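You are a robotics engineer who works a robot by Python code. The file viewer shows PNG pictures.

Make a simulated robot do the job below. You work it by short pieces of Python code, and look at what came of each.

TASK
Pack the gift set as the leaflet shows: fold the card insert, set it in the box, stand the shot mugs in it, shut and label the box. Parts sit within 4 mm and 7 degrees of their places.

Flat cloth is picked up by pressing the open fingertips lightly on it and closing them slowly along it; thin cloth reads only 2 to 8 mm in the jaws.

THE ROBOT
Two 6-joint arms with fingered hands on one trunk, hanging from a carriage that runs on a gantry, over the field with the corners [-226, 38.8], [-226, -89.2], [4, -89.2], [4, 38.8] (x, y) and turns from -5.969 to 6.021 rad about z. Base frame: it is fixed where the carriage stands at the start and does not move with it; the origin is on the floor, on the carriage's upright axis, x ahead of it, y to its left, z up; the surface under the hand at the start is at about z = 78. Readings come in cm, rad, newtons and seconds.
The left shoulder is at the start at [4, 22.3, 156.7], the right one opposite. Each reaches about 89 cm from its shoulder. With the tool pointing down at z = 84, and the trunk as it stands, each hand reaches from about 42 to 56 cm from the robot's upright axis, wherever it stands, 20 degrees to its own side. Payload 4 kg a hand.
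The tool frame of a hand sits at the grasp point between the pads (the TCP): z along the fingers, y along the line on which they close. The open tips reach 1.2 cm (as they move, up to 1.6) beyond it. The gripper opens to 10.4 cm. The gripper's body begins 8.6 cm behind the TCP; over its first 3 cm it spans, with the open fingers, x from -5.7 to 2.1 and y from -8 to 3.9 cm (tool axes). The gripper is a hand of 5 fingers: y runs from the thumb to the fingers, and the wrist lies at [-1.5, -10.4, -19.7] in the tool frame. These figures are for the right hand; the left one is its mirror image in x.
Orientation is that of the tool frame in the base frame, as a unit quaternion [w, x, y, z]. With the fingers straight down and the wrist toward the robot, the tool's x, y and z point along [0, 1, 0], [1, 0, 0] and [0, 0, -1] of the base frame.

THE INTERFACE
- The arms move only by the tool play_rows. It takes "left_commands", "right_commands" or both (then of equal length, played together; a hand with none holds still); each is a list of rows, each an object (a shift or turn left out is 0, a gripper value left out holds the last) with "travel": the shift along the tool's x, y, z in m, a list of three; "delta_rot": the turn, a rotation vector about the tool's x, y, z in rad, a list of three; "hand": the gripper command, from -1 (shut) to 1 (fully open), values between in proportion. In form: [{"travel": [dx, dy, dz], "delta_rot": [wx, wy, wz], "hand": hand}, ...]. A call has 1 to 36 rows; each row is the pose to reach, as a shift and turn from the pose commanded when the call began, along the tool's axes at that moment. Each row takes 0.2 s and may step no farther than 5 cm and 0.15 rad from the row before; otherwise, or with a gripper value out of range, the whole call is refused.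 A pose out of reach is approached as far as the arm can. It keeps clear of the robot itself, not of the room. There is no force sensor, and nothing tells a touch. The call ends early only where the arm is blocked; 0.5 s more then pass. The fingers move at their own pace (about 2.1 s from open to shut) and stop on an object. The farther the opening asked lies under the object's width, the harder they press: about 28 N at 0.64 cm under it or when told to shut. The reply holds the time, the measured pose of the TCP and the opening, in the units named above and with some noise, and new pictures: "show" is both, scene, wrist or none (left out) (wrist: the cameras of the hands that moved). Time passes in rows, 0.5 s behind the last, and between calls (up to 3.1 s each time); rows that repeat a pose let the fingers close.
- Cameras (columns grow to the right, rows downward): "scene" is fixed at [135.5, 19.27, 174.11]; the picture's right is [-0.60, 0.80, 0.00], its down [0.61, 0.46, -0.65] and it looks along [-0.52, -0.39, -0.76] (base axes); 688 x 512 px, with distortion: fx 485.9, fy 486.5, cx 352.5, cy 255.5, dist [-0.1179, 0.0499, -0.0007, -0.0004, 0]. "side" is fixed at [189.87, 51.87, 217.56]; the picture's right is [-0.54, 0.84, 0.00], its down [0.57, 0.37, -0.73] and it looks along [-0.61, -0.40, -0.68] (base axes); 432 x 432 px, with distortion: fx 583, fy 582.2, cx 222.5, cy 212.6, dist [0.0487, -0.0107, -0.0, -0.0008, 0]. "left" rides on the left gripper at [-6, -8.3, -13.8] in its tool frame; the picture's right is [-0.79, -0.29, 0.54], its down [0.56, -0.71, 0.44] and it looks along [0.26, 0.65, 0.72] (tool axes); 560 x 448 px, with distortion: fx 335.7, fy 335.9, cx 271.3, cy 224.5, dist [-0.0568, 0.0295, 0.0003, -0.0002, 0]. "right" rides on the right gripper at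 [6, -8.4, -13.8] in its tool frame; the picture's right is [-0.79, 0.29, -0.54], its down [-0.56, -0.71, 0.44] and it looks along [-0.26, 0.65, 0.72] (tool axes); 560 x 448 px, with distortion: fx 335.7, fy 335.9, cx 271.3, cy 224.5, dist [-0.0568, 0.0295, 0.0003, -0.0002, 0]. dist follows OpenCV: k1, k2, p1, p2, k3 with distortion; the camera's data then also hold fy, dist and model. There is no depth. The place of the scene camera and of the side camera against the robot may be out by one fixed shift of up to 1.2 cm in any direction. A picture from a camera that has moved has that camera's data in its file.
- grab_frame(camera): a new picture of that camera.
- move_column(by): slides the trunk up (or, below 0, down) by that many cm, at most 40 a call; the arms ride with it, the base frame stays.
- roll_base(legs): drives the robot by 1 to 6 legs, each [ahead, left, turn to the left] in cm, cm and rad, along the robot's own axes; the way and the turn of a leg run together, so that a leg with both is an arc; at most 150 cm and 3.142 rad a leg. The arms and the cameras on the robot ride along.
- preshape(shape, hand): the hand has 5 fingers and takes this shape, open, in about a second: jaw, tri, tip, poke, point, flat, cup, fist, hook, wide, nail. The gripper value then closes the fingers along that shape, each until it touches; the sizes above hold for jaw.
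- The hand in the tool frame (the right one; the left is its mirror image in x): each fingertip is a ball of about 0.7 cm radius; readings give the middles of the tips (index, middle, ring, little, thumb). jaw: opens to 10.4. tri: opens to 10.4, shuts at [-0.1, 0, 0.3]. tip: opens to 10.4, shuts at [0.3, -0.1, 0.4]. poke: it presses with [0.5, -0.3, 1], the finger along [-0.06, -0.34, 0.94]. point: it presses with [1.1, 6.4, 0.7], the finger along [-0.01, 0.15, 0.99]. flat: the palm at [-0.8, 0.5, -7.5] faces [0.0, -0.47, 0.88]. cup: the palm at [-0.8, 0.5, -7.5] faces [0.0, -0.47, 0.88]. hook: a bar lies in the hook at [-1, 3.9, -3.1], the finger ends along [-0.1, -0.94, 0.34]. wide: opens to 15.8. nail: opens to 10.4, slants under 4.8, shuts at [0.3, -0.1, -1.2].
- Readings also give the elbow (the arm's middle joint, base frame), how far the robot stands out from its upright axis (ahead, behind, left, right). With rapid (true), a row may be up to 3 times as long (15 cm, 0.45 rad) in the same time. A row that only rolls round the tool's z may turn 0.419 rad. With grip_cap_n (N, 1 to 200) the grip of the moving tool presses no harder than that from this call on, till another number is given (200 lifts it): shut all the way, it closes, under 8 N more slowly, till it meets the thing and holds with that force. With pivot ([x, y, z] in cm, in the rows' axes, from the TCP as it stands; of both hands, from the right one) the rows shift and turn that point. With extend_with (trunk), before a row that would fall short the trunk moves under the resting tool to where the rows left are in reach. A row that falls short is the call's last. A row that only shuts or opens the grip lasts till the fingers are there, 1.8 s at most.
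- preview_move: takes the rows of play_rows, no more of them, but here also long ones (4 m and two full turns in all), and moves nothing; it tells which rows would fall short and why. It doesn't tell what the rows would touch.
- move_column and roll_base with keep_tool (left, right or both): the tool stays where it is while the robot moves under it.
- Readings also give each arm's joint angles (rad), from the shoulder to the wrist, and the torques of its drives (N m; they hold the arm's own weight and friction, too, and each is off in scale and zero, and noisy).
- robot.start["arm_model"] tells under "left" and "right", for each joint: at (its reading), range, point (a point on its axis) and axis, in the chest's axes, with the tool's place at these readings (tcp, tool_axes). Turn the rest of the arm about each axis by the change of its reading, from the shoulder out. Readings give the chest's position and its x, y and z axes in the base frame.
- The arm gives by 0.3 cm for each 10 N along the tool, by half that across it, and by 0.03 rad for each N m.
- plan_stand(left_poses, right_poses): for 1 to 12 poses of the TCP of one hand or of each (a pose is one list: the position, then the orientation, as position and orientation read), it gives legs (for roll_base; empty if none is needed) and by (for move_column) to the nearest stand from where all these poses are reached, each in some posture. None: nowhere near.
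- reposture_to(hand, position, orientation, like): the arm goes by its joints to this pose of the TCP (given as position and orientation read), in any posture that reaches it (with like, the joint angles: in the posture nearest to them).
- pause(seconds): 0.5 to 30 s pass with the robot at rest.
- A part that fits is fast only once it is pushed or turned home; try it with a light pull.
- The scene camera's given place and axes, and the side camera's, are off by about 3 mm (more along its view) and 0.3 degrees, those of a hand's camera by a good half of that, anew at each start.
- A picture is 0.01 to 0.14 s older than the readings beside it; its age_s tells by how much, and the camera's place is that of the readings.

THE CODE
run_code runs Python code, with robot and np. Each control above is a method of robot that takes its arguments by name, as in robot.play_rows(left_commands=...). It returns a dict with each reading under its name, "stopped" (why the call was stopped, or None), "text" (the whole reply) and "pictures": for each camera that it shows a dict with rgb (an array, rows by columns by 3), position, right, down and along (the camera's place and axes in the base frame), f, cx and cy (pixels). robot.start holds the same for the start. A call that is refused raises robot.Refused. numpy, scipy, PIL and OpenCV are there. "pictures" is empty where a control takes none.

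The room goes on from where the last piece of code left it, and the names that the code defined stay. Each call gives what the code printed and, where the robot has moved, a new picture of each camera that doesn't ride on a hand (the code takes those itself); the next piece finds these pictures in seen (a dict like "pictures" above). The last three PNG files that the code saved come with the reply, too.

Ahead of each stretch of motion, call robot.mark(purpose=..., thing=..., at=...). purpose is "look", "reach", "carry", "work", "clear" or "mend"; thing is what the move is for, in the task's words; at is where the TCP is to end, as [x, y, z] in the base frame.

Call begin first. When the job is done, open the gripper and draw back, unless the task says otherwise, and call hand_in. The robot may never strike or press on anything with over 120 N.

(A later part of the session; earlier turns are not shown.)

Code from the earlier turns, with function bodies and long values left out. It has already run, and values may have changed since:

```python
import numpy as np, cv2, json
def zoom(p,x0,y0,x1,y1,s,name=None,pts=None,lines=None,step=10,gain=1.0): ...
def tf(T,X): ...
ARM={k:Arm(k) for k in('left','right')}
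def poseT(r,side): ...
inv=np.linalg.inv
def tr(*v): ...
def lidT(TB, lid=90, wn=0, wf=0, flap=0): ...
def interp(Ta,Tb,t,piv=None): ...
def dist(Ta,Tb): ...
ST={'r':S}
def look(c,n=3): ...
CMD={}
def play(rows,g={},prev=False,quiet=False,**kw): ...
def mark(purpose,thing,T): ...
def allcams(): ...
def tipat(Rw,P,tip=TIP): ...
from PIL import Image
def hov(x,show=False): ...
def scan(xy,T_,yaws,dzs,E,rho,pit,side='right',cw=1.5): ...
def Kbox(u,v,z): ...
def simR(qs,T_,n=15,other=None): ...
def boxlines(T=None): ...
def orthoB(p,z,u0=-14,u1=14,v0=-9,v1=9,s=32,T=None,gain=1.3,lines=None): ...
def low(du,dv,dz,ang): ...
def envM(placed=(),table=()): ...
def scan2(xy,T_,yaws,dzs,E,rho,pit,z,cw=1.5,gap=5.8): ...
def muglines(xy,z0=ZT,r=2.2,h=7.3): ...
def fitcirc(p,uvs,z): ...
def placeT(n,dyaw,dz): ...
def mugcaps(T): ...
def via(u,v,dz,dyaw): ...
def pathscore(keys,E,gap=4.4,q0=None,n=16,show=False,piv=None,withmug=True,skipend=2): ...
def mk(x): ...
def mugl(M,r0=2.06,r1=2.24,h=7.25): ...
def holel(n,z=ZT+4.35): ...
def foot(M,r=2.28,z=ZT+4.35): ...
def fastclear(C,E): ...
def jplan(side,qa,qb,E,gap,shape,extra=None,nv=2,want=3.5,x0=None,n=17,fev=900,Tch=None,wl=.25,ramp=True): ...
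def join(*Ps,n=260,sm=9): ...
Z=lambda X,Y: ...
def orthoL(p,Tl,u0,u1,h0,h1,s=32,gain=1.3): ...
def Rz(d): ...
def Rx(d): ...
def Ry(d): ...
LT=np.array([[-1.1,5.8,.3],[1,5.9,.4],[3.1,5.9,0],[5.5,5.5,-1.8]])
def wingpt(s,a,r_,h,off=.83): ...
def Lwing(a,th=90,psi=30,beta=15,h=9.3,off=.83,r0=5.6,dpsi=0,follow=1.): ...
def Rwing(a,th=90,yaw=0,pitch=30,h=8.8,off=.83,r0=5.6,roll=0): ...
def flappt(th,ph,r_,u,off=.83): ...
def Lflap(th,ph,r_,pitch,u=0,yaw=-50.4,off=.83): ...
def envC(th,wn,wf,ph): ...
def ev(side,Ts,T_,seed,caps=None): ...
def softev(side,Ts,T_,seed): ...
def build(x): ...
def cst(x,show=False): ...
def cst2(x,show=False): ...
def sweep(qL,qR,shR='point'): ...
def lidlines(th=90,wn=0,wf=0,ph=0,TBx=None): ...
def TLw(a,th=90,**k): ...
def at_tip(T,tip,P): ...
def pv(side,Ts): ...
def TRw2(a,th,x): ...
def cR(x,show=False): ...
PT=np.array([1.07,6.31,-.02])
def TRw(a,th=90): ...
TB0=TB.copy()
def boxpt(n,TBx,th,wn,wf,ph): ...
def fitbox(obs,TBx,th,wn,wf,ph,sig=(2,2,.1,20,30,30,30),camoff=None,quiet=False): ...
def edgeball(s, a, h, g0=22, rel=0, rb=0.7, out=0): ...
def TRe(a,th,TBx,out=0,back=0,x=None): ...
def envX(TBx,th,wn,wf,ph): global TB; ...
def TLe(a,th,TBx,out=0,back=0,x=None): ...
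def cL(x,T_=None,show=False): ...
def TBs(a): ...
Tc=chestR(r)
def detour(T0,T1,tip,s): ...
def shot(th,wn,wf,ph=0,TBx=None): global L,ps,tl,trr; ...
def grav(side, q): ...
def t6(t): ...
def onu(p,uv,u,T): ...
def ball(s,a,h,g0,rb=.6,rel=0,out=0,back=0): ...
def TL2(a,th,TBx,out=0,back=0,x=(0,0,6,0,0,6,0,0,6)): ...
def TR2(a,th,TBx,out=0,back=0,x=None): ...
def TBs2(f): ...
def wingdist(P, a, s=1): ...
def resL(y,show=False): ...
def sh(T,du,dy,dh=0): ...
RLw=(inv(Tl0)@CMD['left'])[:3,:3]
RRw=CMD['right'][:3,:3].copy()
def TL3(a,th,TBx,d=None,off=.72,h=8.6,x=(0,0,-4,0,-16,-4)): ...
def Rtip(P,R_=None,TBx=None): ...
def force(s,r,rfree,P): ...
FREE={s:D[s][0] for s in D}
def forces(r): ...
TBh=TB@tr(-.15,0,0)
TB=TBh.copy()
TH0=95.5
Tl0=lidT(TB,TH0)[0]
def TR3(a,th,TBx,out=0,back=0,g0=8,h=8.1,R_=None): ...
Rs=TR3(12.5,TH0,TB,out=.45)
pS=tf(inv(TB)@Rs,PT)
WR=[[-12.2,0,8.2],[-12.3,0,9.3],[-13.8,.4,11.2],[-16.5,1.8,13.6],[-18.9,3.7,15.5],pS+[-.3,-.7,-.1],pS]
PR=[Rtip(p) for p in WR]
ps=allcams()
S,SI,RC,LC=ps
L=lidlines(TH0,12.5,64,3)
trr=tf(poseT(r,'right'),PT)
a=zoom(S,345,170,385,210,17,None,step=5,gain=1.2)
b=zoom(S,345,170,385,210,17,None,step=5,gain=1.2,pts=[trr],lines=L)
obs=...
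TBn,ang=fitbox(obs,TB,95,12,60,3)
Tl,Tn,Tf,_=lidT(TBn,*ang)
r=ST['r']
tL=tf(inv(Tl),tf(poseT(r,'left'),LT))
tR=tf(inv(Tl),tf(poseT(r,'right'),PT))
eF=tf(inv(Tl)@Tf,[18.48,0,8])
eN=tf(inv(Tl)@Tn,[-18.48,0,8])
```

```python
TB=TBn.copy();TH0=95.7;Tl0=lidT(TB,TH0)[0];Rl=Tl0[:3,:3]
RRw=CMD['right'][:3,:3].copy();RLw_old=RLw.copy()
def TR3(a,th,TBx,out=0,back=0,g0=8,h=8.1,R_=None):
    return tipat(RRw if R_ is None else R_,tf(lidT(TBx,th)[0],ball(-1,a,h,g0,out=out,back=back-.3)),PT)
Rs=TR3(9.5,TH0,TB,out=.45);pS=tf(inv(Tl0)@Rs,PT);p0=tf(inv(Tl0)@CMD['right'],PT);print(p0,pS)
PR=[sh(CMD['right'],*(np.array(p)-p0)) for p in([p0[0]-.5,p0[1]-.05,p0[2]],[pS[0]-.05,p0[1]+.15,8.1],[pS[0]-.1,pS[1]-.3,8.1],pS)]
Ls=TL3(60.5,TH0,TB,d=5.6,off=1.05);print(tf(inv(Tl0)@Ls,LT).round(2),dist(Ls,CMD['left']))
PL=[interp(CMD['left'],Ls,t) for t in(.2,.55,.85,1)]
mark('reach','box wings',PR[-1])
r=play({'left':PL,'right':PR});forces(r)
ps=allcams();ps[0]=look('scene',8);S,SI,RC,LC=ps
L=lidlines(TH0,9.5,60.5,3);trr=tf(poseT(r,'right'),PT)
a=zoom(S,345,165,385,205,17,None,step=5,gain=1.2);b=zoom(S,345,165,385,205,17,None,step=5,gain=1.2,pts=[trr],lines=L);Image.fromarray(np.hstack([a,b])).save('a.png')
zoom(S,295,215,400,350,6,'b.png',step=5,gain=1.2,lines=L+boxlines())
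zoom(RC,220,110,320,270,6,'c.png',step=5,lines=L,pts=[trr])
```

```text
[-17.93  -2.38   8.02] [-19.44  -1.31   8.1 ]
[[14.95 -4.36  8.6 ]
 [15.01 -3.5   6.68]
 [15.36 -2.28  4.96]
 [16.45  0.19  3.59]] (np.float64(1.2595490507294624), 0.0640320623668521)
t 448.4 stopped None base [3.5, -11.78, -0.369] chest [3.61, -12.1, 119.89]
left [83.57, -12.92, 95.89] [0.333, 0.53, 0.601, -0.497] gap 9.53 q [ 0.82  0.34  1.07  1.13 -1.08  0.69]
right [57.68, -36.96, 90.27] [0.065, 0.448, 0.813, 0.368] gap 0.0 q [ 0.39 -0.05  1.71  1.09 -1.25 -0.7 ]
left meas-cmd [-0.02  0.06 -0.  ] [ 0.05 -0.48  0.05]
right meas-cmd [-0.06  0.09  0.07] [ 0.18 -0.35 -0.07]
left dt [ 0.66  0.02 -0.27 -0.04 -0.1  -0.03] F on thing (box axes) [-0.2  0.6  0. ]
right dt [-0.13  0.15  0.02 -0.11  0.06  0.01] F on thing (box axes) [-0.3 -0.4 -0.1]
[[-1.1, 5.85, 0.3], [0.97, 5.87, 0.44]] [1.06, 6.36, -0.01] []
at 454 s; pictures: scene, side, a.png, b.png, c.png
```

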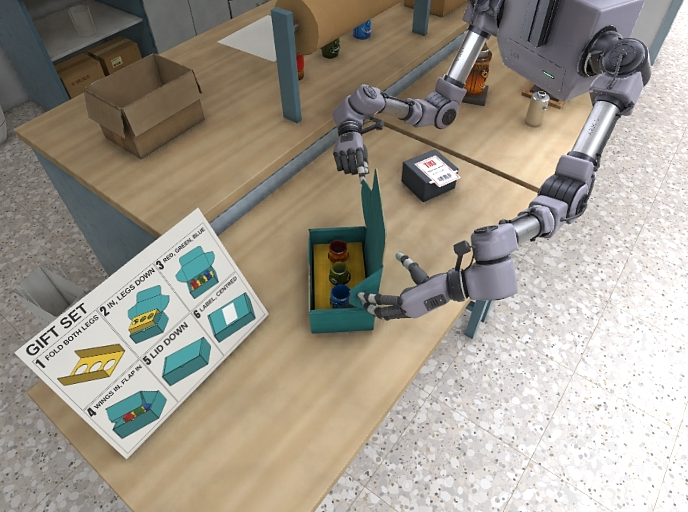

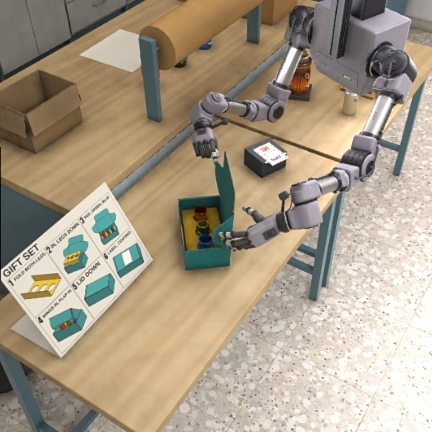

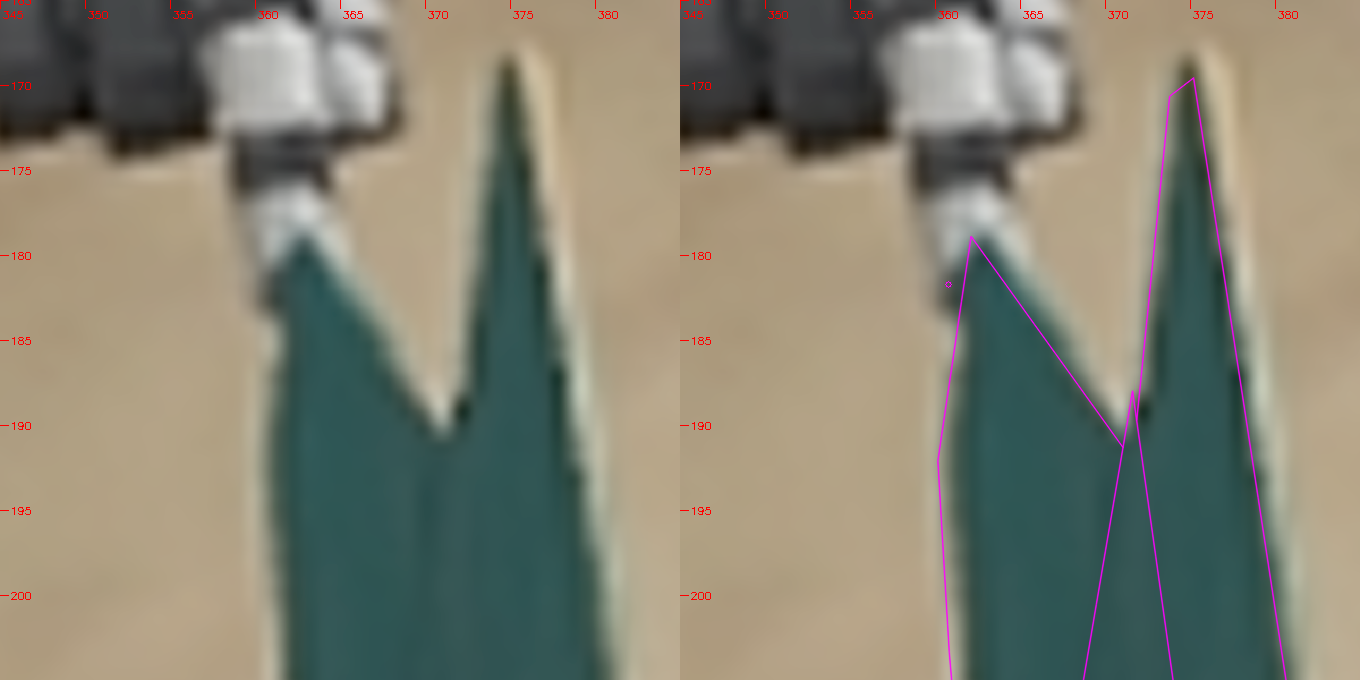

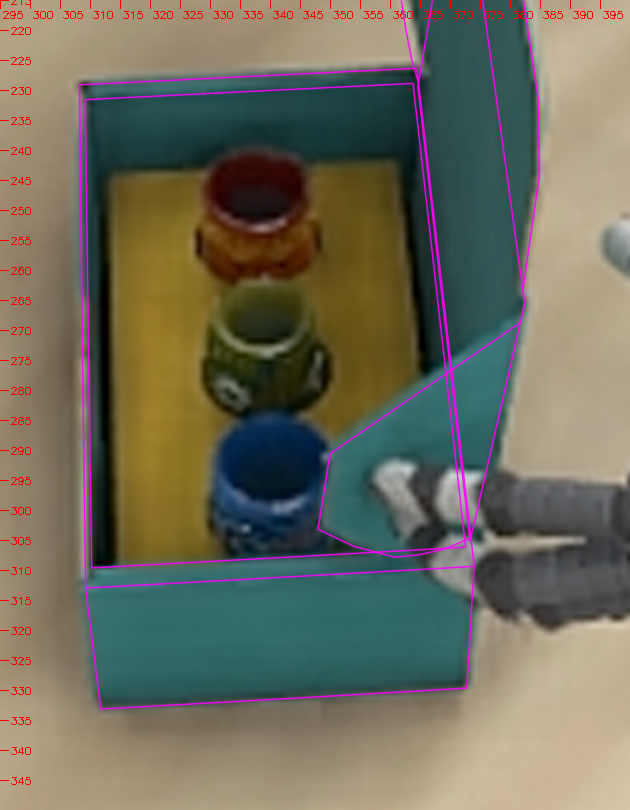

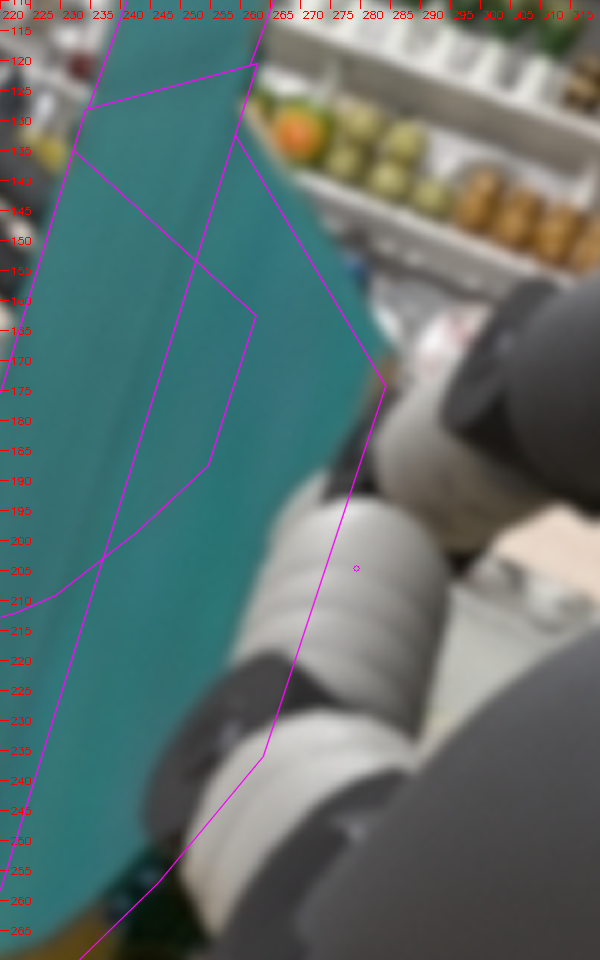

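```python
print(onu(S,(362.2,181.9),-19.45,Tl0).round(2),onu(S,(362.8,178.8),-18.41,Tl0).round(2),onu(S,(361.4,191.5),-18.41,Tl0).round(2))
for u in(-18.3,-18.41,-18.6):print('right cam corner',onu(RC,(284,169.3),u,Tl0).round(2))
for d in(20.5,21.5):
    pass
print('tip by right cam',onu(RC,(275.5,200),-19.45,Tl0).round(2),tf(inv(Tl0),trr).round(2))
def TBs3(f):return TB@tr(-.8*f,2.4*f,0)
qL=np.array(r['left_joint angles'])[[0,1,3,4,5,6]];qR=np.array(r['right_joint angles'])[[0,1,3,4,5,6]]
xL3=(-5,0,-8,-9,-6,-9)
ql=qL;qr=qR
for a,af,th,f,d in[(9,80,TH0,0,5.4),(15,95,TH0,0,5.3),(30,98,TH0,0,5.3),(60,95,TH0,0.1,5.6),(80,93,TH0,.3,5.9),(97,92,92,.5,6.2),(97,92,75,.8,6.2),(96,92,60,1,6.2),(96,92,54,1,6.2)]:
    X=TBs3(f);A_=TL3(af,th,X,d=d,x=xL3);B_=TR3(a,th,X);ql,e=ARM['left'].ik(inv(Tc)@A_,ql);qr,e2=ARM['right'].ik(inv(Tc)@B_,qr);H=inv(lidT(X,th)[0])@A_;do,dw=wingdist(tf(H,LT),af)
    print(a,th,ql.round(2),round(e,2),'thumb',tf(H,[0,-6,.2]).round(1),'o',do.round(2),'w',dw.round(1),'z',(tf(inv(X)@A_,LT)[:,2]-8.23).round(1),'|',qr.round(2),round(e2,2),round(tf(inv(X)@B_,PT)[2]-8.23,1))
```

```text
[-19.45  -0.86   8.19] [-18.41  -1.01  10.06] [-18.41  -0.89   5.98]
right cam corner [-18.3   -1.09  10.34]
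right cam corner [-18.41  -1.06  10.34]
right cam corner [-18.6   -1.01  10.35]
tip by right cam [-19.45  -0.88   8.42] [-19.46  -1.21   8.21]
9 95.7 [ 0.72  0.25  1.26  0.89 -1.01  0.85] 0.0 thumb [ 4.   2.3 10.7] o [0.72 1.02 1.63 3.05] w [5.4 4.6 3.4 1. ] z [9.1 7.1 5.3 3.8] | [ 0.4  -0.06  1.69  1.08 -1.25 -0.7 ] 0.01 8.2
15 95.7 [ 0.69  0.23  1.31  0.84 -1.02  0.88] 0.0 thumb [ 2.5  2.1 10.7] o [0.72 0.81 1.09 1.86] w [5.3 4.4 3.1 0.5] z [9.1 7.1 5.3 3.8] | [ 0.42 -0.05  1.66  1.09 -1.25 -0.71] 0.01 8.3
30 95.7 [ 0.68  0.22  1.33  0.83 -1.02  0.89] 0.0 thumb [ 2.3  2.1 10.7] o [0.72 0.76 0.98 1.6 ] w [5.3 4.4 3.1 0.4] z [9.1 7.1 5.3 3.8] | [ 0.48 -0.04  1.58  1.1  -1.23 -0.73] 0.0 8.5
60 95.7 [ 0.69  0.22  1.32  0.84 -1.02  0.88] 0.0 thumb [ 2.5  1.8 10.7] o [0.72 0.81 1.09 1.86] w [5.6 4.7 3.4 0.8] z [9.2 7.2 5.4 3.9] | [ 0.59 -0.06  1.41  1.1  -1.2  -0.78] 0.0 8.7
80 95.7 [ 0.69  0.23  1.33  0.84 -1.02  0.89] 0.0 thumb [ 2.7  1.5 10.7] o [0.72 0.84 1.17 2.02] w [5.9 5.  3.7 1.1] z [9.2 7.2 5.4 3.9] | [ 0.63 -0.09  1.33  1.08 -1.18 -0.81] 0.0 8.8
97 92 [ 0.72  0.21  1.3   0.78 -1.08  0.91] 0.0 thumb [ 2.8  1.2 10.7] o [0.72 0.85 1.21 2.11] w [6.2 5.3 4.  1.4] z [8.9 6.9 5.2 3.8] | [ 0.67 -0.12  1.25  1.07 -1.14 -0.85] 0.0 8.4
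97 75 [ 0.87  0.11  1.13  0.51 -1.24  0.99] 0.0 thumb [ 2.5  1.  10.2] o [0.72 0.84 1.17 1.98] w [6.2 5.4 4.2 1.7] z [6.7 5.1 3.7 3. ] | [ 0.71 -0.09  1.11  1.14 -1.11 -0.95] 0.0 6.0
96 60 [ 1.03  0.04  0.85  0.31 -1.29  1.02] 0.0 thumb [2.3 0.7 9.8] o [0.72 0.83 1.13 1.87] w [6.2 5.5 4.4 1.9] z [4.4 3.  2.  1.9] | [ 0.74 -0.07  0.98  1.21 -1.08 -1.06] 0.0 3.4
96 54 [ 1.13  0.02  0.66  0.24 -1.26  1.02] 0.01 thumb [2.2 0.6 9.6] o [0.72 0.83 1.11 1.83] w [6.2 5.5 4.5 2. ] z [3.3 2.1 1.3 1.5] | [ 0.76 -0.06  0.91  1.25 -1.06 -1.11] 0.0 2.3
at 454 s; pictures: none, as the robot has not moved
```

```python
seq=[(8.2,.15,63,5.6),(8.2,-.1,69,5.5),(9,-.25,76,5.45),(11.5,-.33,83,5.4),(15,-.36,89,5.3),(19.5,-.36,94,5.3),(24.5,-.36,97,5.3),(30,-.36,97,5.3),(35,-.36,97,5.3)]
PR=[TR3(a,TH0,TB,out=o,back=-.11) for a,o,af,d in seq]
PL=[TL3(af,TH0,TB,d=d,x=xL3) for a,o,af,d in seq]
L0=CMD['left'].copy();Lr=TL3(60.5,TH0,TB,d=5.6,off=1.05,x=xL3);print(dist(L0,Lr),dist(L0,PL[0]))
# blend the small change of wrist angle over the first rows
for i,t in enumerate((.3,.6,.85)):
    af,d=seq[i][2:];PL[i]=TL3(af,TH0,TB,d=d,x=np.array(xL3)*t+np.array((0,0,-4,0,-16,-4))*(1-t))
mark('work','near box wing',PR[-1])
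r=play({'left':PL,'right':PR});forces(r)
shot(TH0,38,102,3)
```

```text
(np.float64(0.4194382631923716), 0.07582983294776402) (np.float64(0.9946274220965045), 0.0814008309320701)
t 456.6 stopped None base [3.5, -11.78, -0.369] chest [3.6, -12.1, 119.89]
left [81.22, -16.67, 95.6] [0.359, 0.523, 0.63, -0.448] gap 9.49 q [ 0.68  0.23  1.33  0.84 -1.01  0.88]
right [60.97, -37.91, 90.53] [0.065, 0.447, 0.813, 0.369] gap 9.6 q [ 0.5  -0.05  1.55  1.11 -1.22 -0.74]
left meas-cmd [-0.2  -0.01 -0.07] [-0.02 -0.29  0.13]
right meas-cmd [-0.25  0.16  0.03] [ 0.26 -0.45  0.03]
left dt [-0.04 -1.25 -0.54  0.28 -0.27 -0.14] F on thing (box axes) [-1.3 -1.8 -0.9]
right dt [-0.57 -1.2   0.71 -0.17  0.36  0.07] F on thing (box axes) [ 1.8 -1.4 -0. ]
[[-0.95, 5.0, 0.49], [0.97, 5.87, 0.44]] [1.06, 6.36, -0.01] []
tips in lid [10.47 -4.81  8.56] [-17.55  -4.11   8.22]
at 462 s; pictures: scene, side, a.png, b.png, c.png
```

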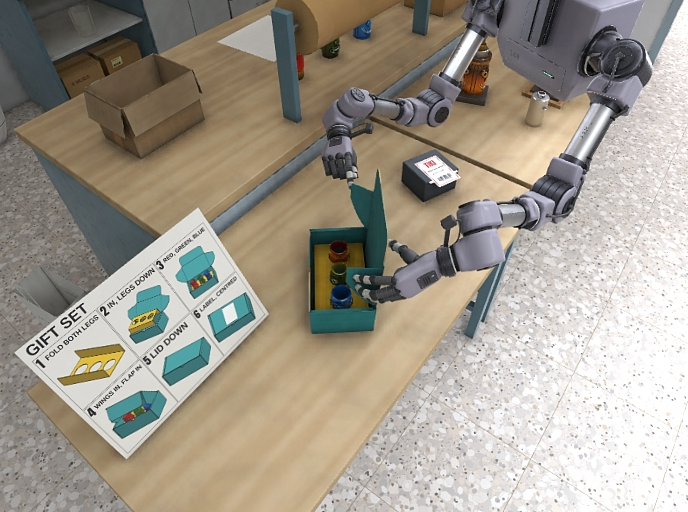

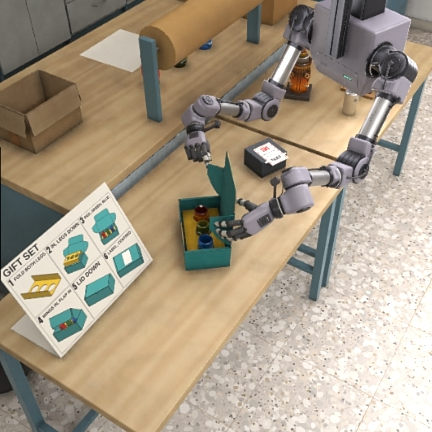

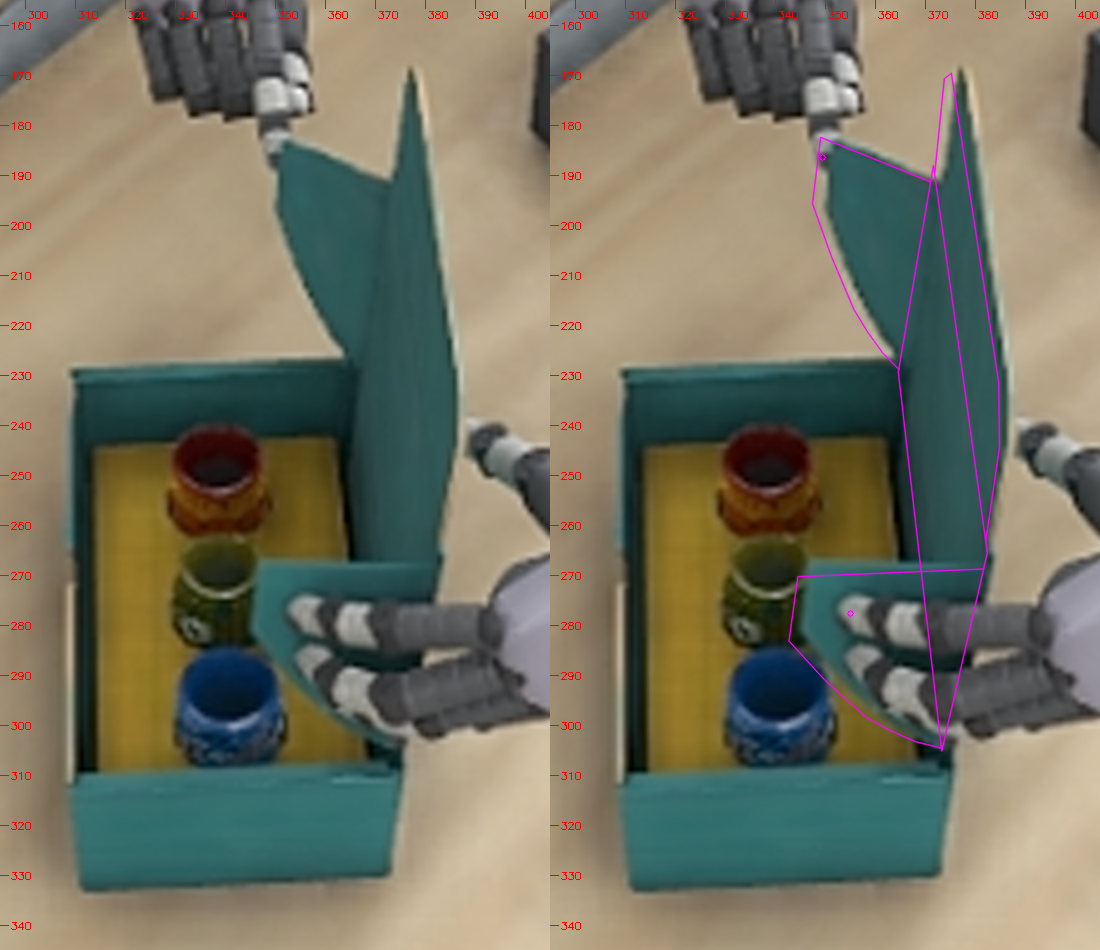

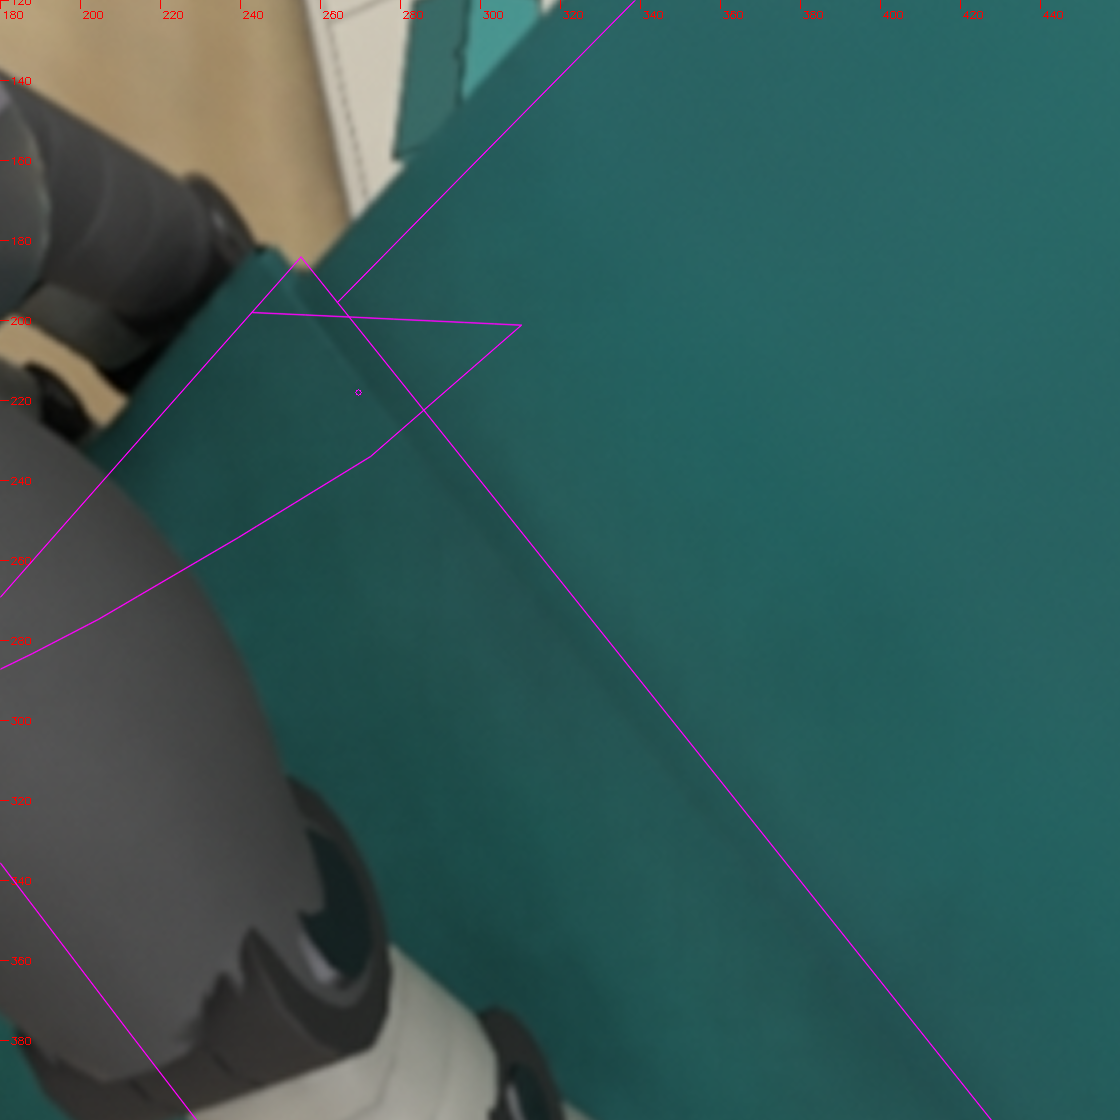

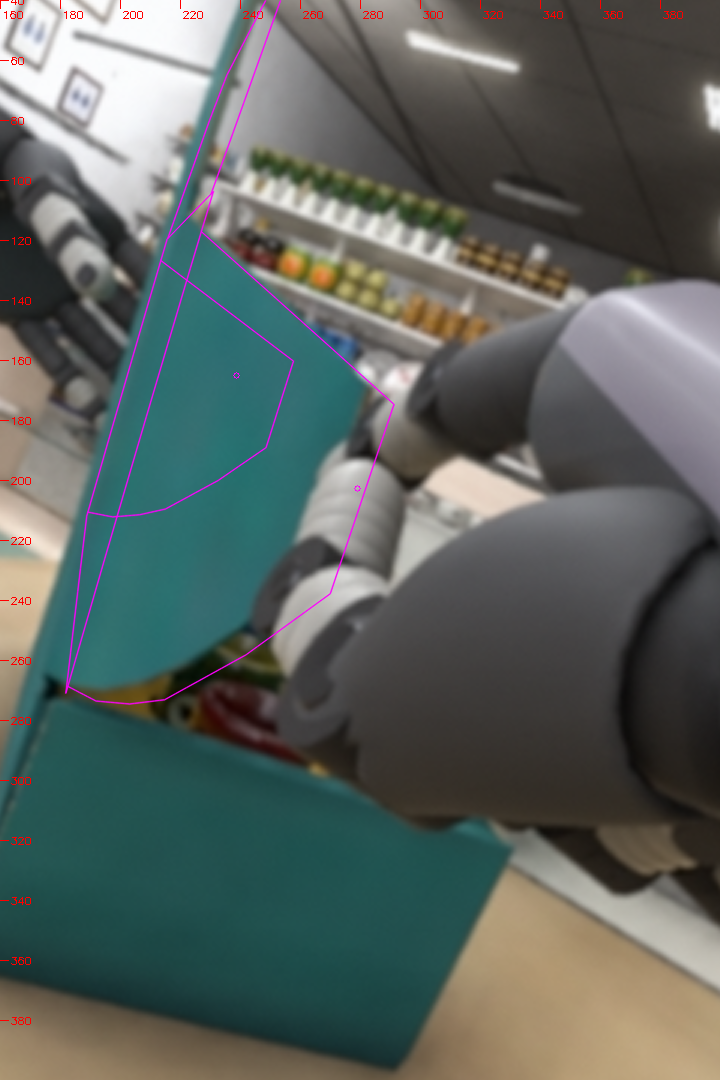

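```python
S,SI,RC,LC=ps
a=zoom(S,338,168,378,208,17,None,step=5,gain=1.2);b=zoom(RC,250,140,320,210,9.715,None,step=5)[:680];Image.fromarray(np.hstack([a,b[:,:680]])).save('a.png')
print('scene',onu(S,(349.7,186.3),-17.6,Tl0).round(2),onu(S,(351.3,182.8),-17.1,Tl0).round(2),onu(S,(350.3,196),-17.1,Tl0).round(2))
print('right',onu(RC,(275.5,200),-17.6,Tl0).round(2),onu(RC,(281.3,167.5),-17.1,Tl0).round(2))
```

```text
scene [-17.6   -4.06   8.26] [-17.1   -3.85   9.82] [-17.1   -3.69   5.58]
right [-17.6   -3.81   8.31] [-17.1   -3.65  10.28]
at 462 s; pictures: a.png
```

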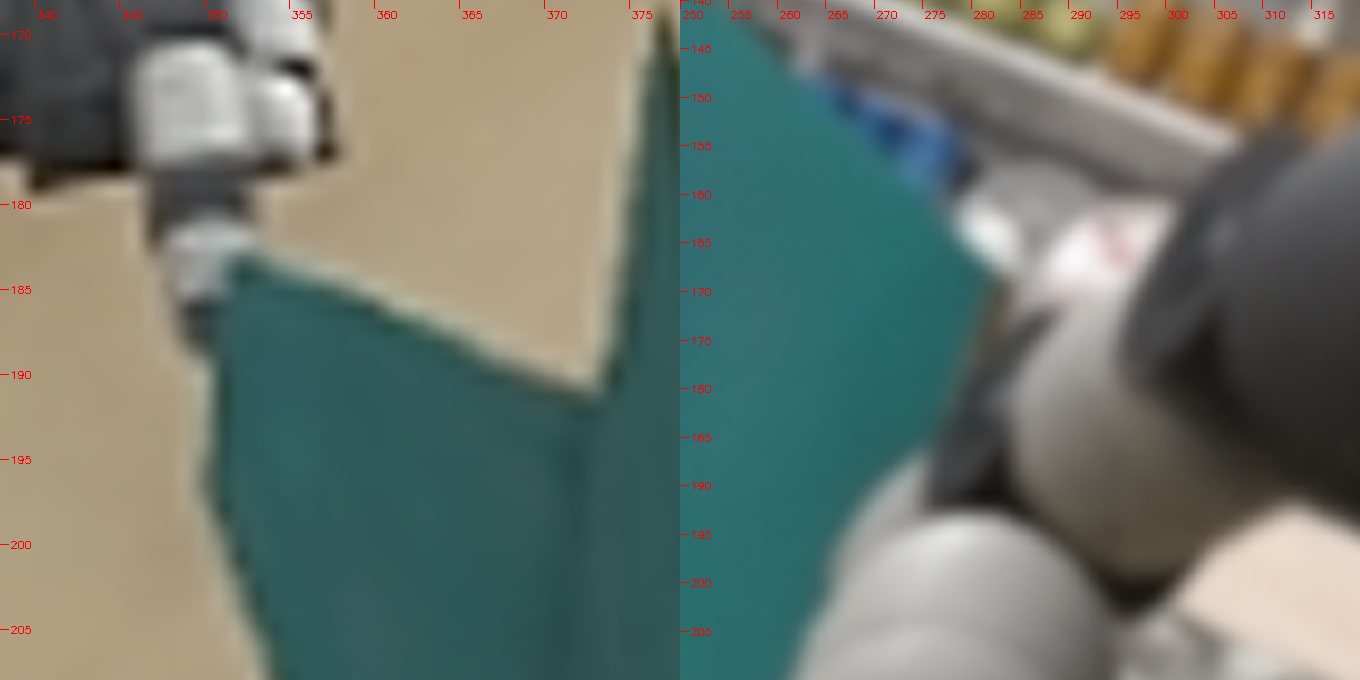

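```python
def TBs3(f):return TB@tr(-.3*f,2.4*f,0)
seq=[(39,96,.04),(45,95,.12),(52,94,.24),(59,92,.36),(66,90,.48),(73,89,.6),(79,88,.68),(82,88,.72)]
PR=[TR3(a,TH0,TBs3(f),out=-.36,back=-.11+.25*min(1,f*5)) for a,af,f in seq]
PL=[TL3(af,TH0,TBs3(f),d=5.3,x=xL3) for a,af,f in seq]
mark('work','near box wing',PR[-1])
r=play({'left':PL,'right':PR});forces(r)
shot(TH0,84,95,3,TBs3(.72))
```

```text
t 464.0 stopped None base [3.5, -11.78, -0.369] chest [3.63, -12.11, 119.89]
left [80.73, -14.85, 95.63] [0.36, 0.523, 0.63, -0.448] gap 9.58 q [ 0.64  0.27  1.39  0.87 -1.02  0.9 ]
right [65.39, -35.8, 90.83] [0.063, 0.447, 0.813, 0.368] gap 0.0 q [ 0.61 -0.12  1.37  1.06 -1.17 -0.8 ]
left meas-cmd [ 0.02  0.04 -0.04] [-0.08 -0.36  0.18]
right meas-cmd [-0.05  0.05  0.05] [ 0.27 -0.21  0.1 ]
left dt [-1.19 -0.32 -0.56  0.3  -0.43 -0.1 ] F on thing (box axes) [-1.7  0.2 -0.9]
right dt [-0.65 -1.36  0.32 -0.05  0.02  0.04] F on thing (box axes) [ 1.8 -0.2 -0.5]
[[-1.01, 4.72, 0.58], [0.97, 5.87, 0.44]] [1.18, 6.37, 0.01] []
tips in lid [11.23 -4.76  8.68] [-12.57  -7.03   8.23]
at 469 s; pictures: scene, side, a.png, b.png, c.png
```

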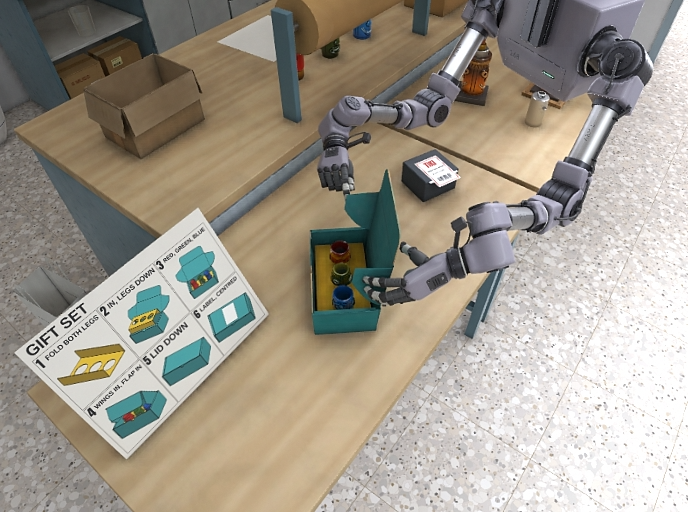

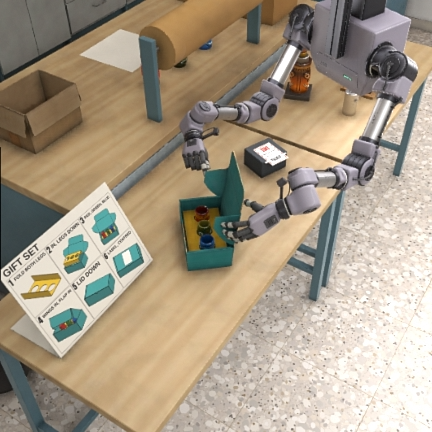

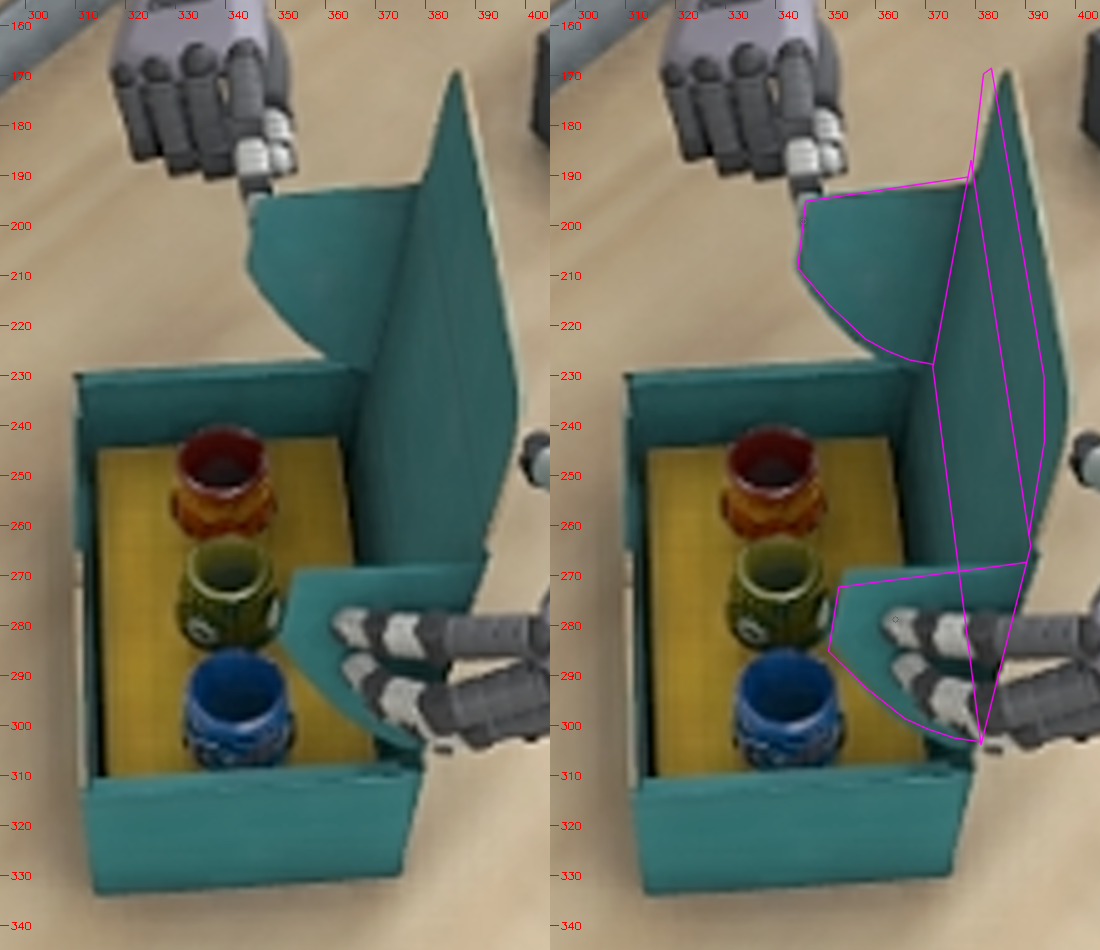

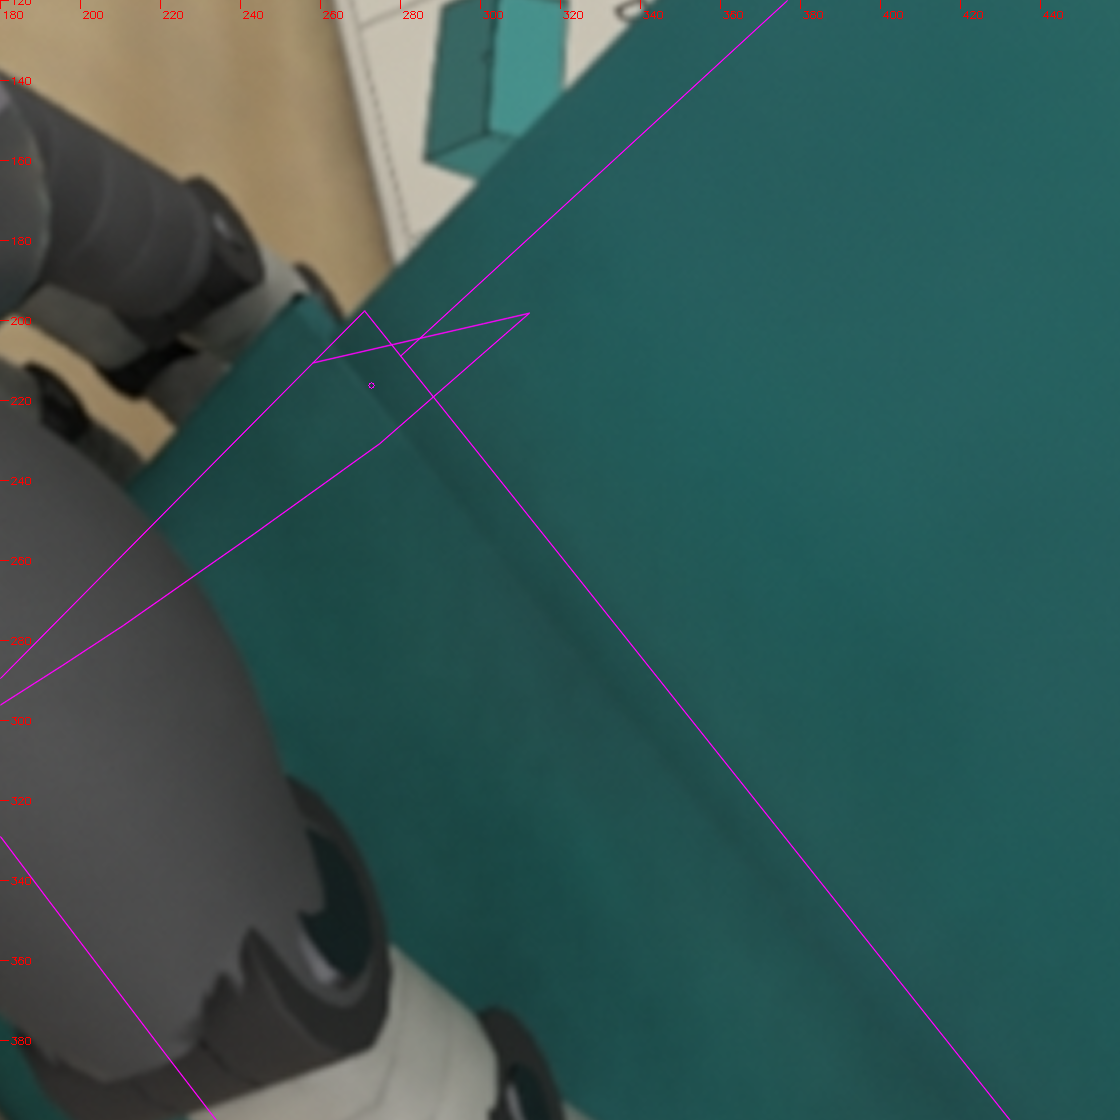

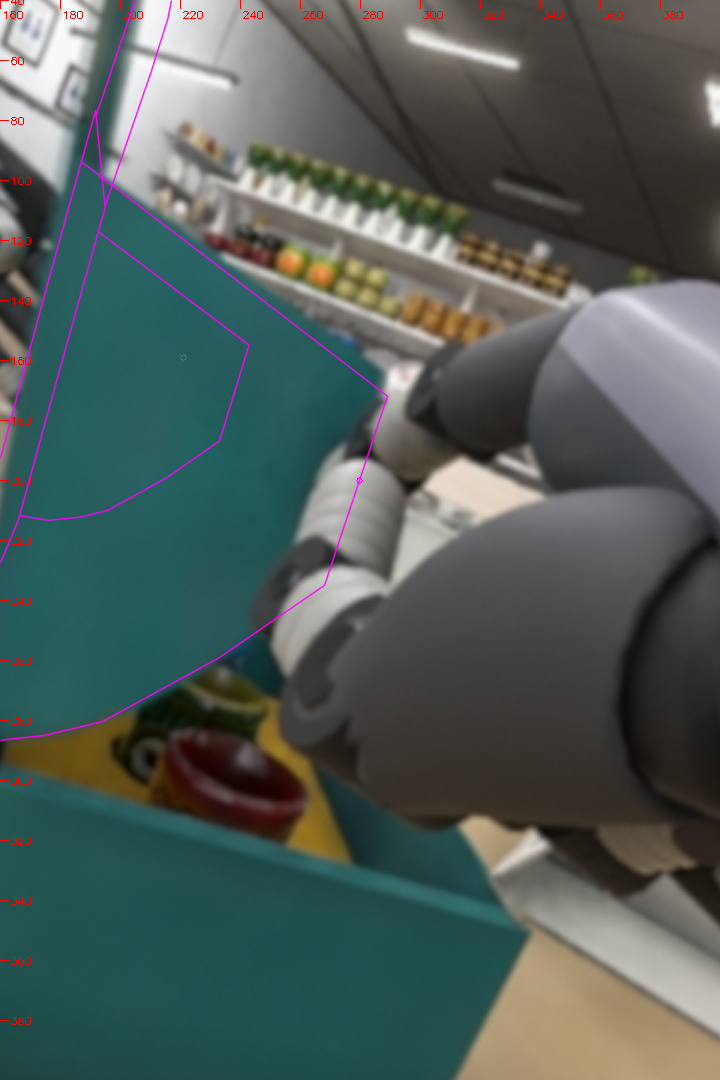

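```python
S,SI,RC,LC=ps
zoom(S,335,160,410,240,12,'a.png',step=5,gain=1.2)
zoom(S,300,220,420,340,9,'b.png',step=5,gain=1.2)
zoom(RC,100,0,400,448,2.4,'c.png',step=20,gain=1.2)
```

```text
at 469 s; pictures: a.png, b.png, c.png
```

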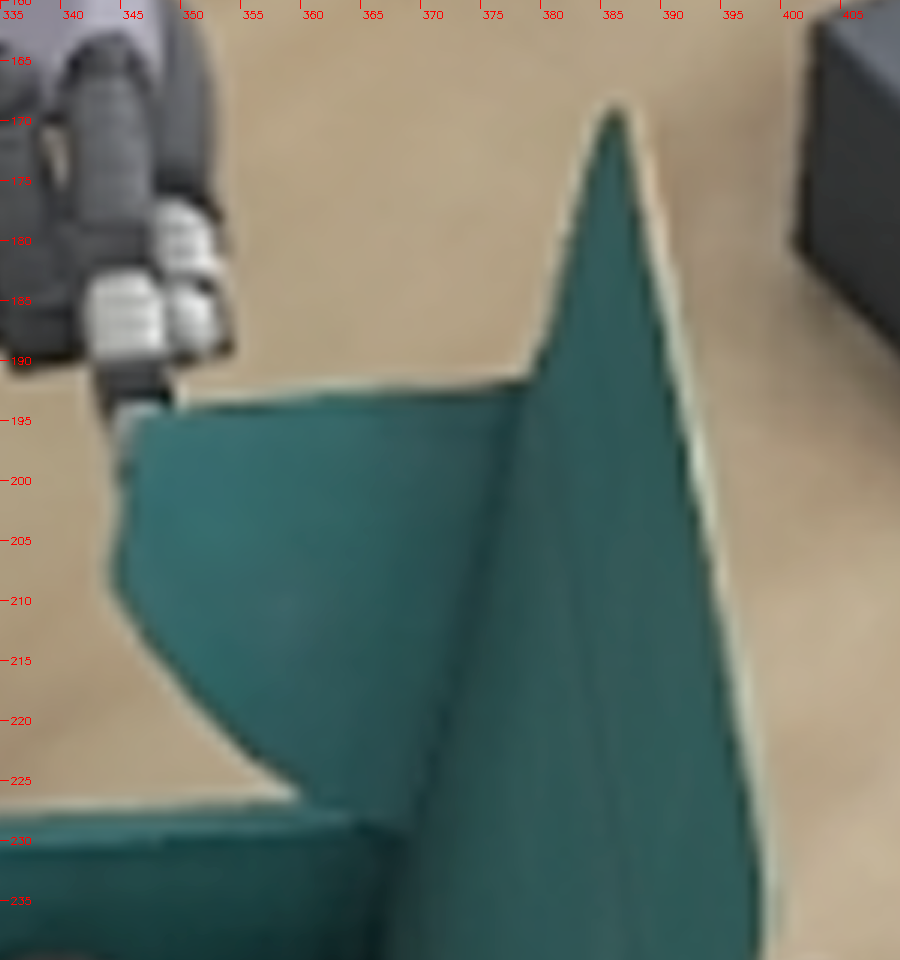

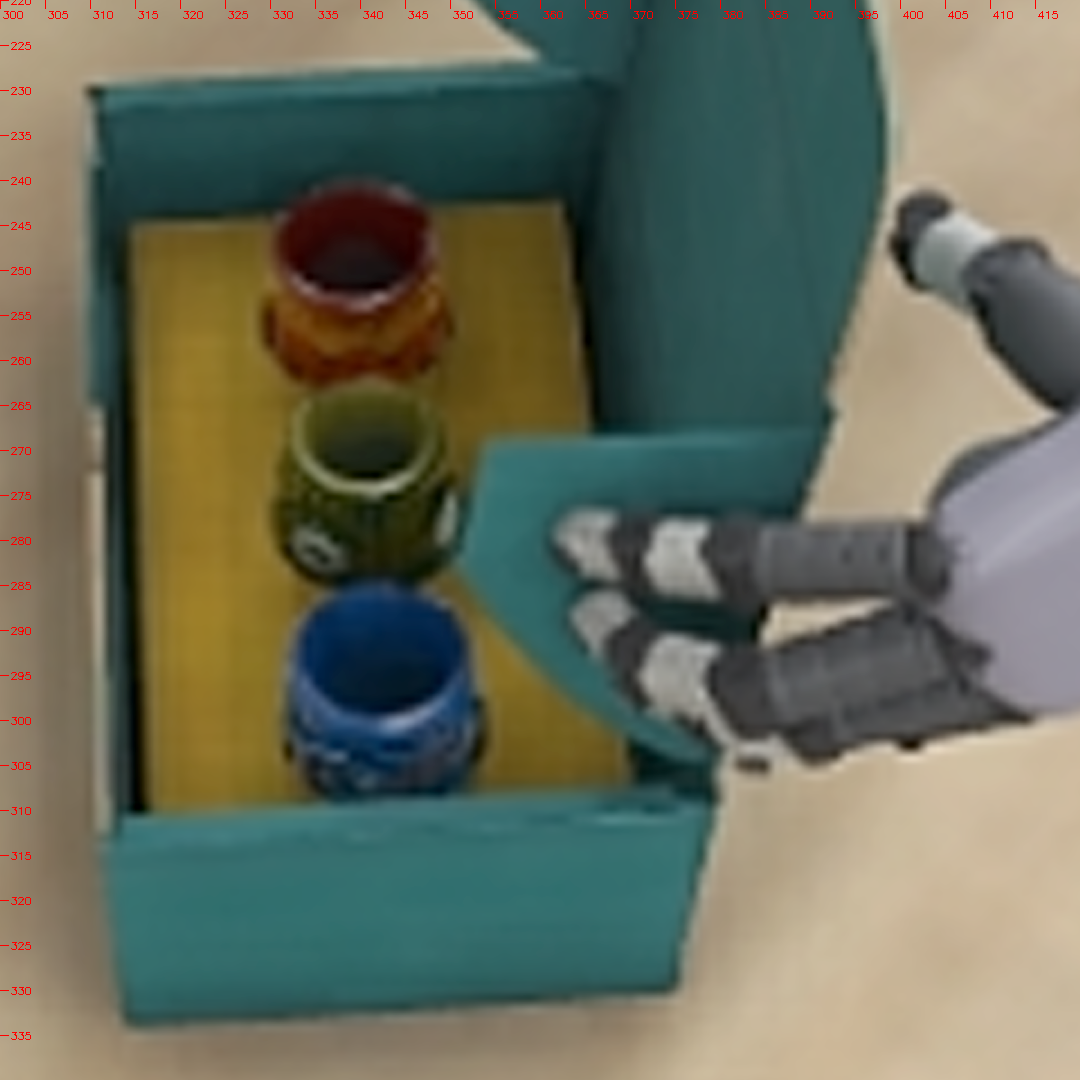

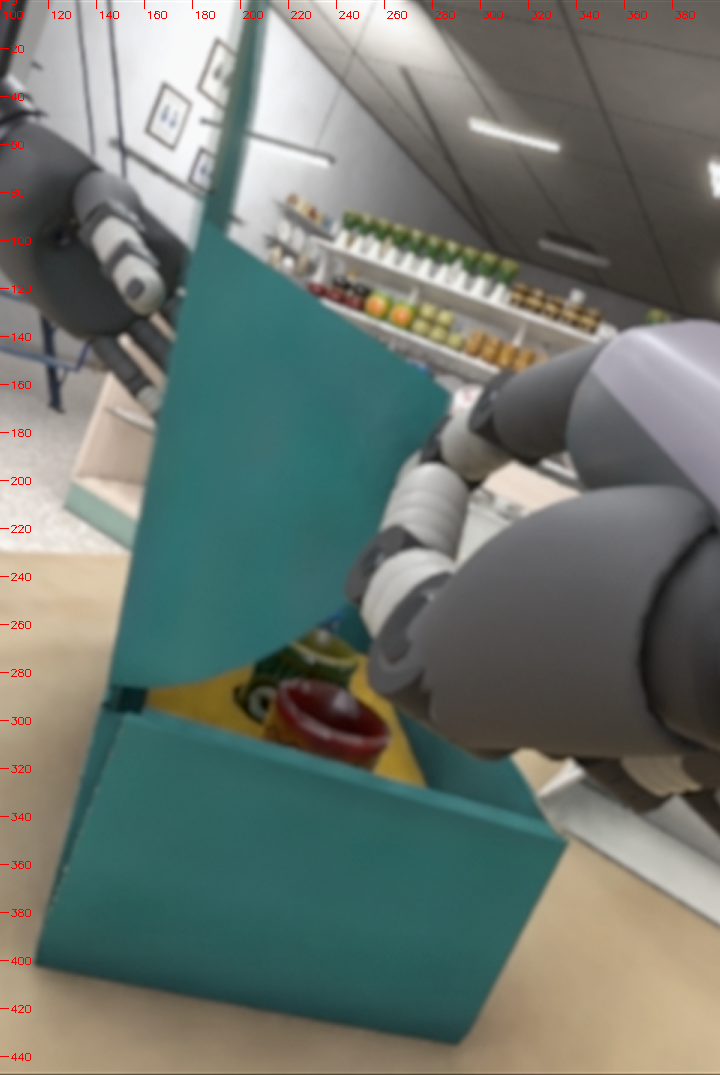

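```python
obs=[(S,('B',[-12.35,-6.95,8.23]),(309.6,229.5)),(S,('B',[12.35,-6.95,0]),(313.8,334)),(S,('B',[12.35,6.95,0]),(375.3,330.3)),(S,('B',[12.35,-6.95,8.23]),(311.3,313.8)),(S,('B',[12.35,6.95,8.23]),(379,310.3)),
(S,('N',[-18.48,0,10.05]),(346.2,194.6)),(S,('N',[-18.48,0,5.8]),(344.2,208.5)),(S,('L',[-11.28,0,12.5]),(379.3,191.5)),(S,('L',[11.28,0,13.5]),(392.7,265)),(S,('F',[18.48,0,10.05]),(353.8,268.7)),(S,('F',[18.48,0,5.8]),(351,283)),(S,('P',[-9.2,0,20.7]),(386.2,169)),
(RC,('B',[-12.35,6.95,0]),(114.5,402)),(RC,('B',[-12.35,-6.95,0]),(291.5,435.3)),(RC,('B',[-12.35,-6.95,8.23]),(336.5,351.3)),(RC,('L',[-11.28,0,12.5]),(186,92.5)),(RC,('N',[-18.48,0,10.05]),(288,164.7)),
(LC,('L',[11.28,0,13.5]),(256,193))]
TBn,ang=fitbox(obs,TB,102,88,100,3)
print(inv(TB0)@TBn,(inv(TB)@TBn)[:3,3])
Tl,Tn,Tf,_=lidT(TBn,*ang);r=ST['r']
tL=tf(inv(Tl),tf(poseT(r,'left'),np.array(r['left_fingertips'])));tR=tf(inv(Tl),tf(poseT(r,'right'),PT))
print('L tips',tL.round(2),wingdist(tL,ang[2]));print('R',tR.round(2),wingdist(tR,ang[1],-1),'cmd',wingdist(tf(inv(Tl)@CMD['right'],PT),ang[1],-1))
print('L cmd',tf(inv(Tl)@CMD['left'],np.r_[LT,[[0,-6,.2]]]).round(2))
```

```text
res [ 0.5 -0.1  0.8 -0.3  0.1 -0.6  1.1 -0.3 -4.5 -1.2 -0.2  0.8 -3.7 -0.3  0.2  0.6  1.4  2.1 -0.2  1.  -3.6 -1.7 -0.   1.1 -0.2  0.2 -0.2  0.4 -0.7
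 -1.3 -0.2  4.5  3.5 -2.  -0.   0.2] 
d [0.3  0.42 0.01] angles [102.5  86.8 100.1   7.1] cam offs (box axes) [[0.0, 0.08, 0.19], [-0.04, -0.06, 0.02], [0.03, -0.01, 0.03]]
[[ 1.   -0.03  0.   -1.24]
 [ 0.03  1.    0.   -2.24]
 [ 0.    0.    1.    0.  ]
 [ 0.    0.    0.    1.  ]] [0.31 0.42 0.  ]
L tips [[10.74 -4.54  8.33]
 [11.86 -3.95  6.41]
 [12.39 -2.52  4.94]
 [13.26  0.27  3.95]
 [ 2.87  2.32 11.13]] (array([ 0.26,  1.27,  1.54,  1.9 , -8.69]), array([ 4.56,  3.79,  2.28, -0.61, -0.8 ]))
R [-13.15  -6.68   7.58] (np.float64(1.4986988452068504), np.float64(6.77270168345622)) cmd (np.float64(1.4687760024727503), np.float64(6.8284509001974305))
L cmd [[11.69 -5.04  8.19]
 [11.85 -3.95  6.4 ]
 [12.26 -2.5   4.88]
 [13.26  0.19  3.92]
 [ 2.74  2.16 11.12]]
at 469 s; pictures: none, as the robot has not moved
```

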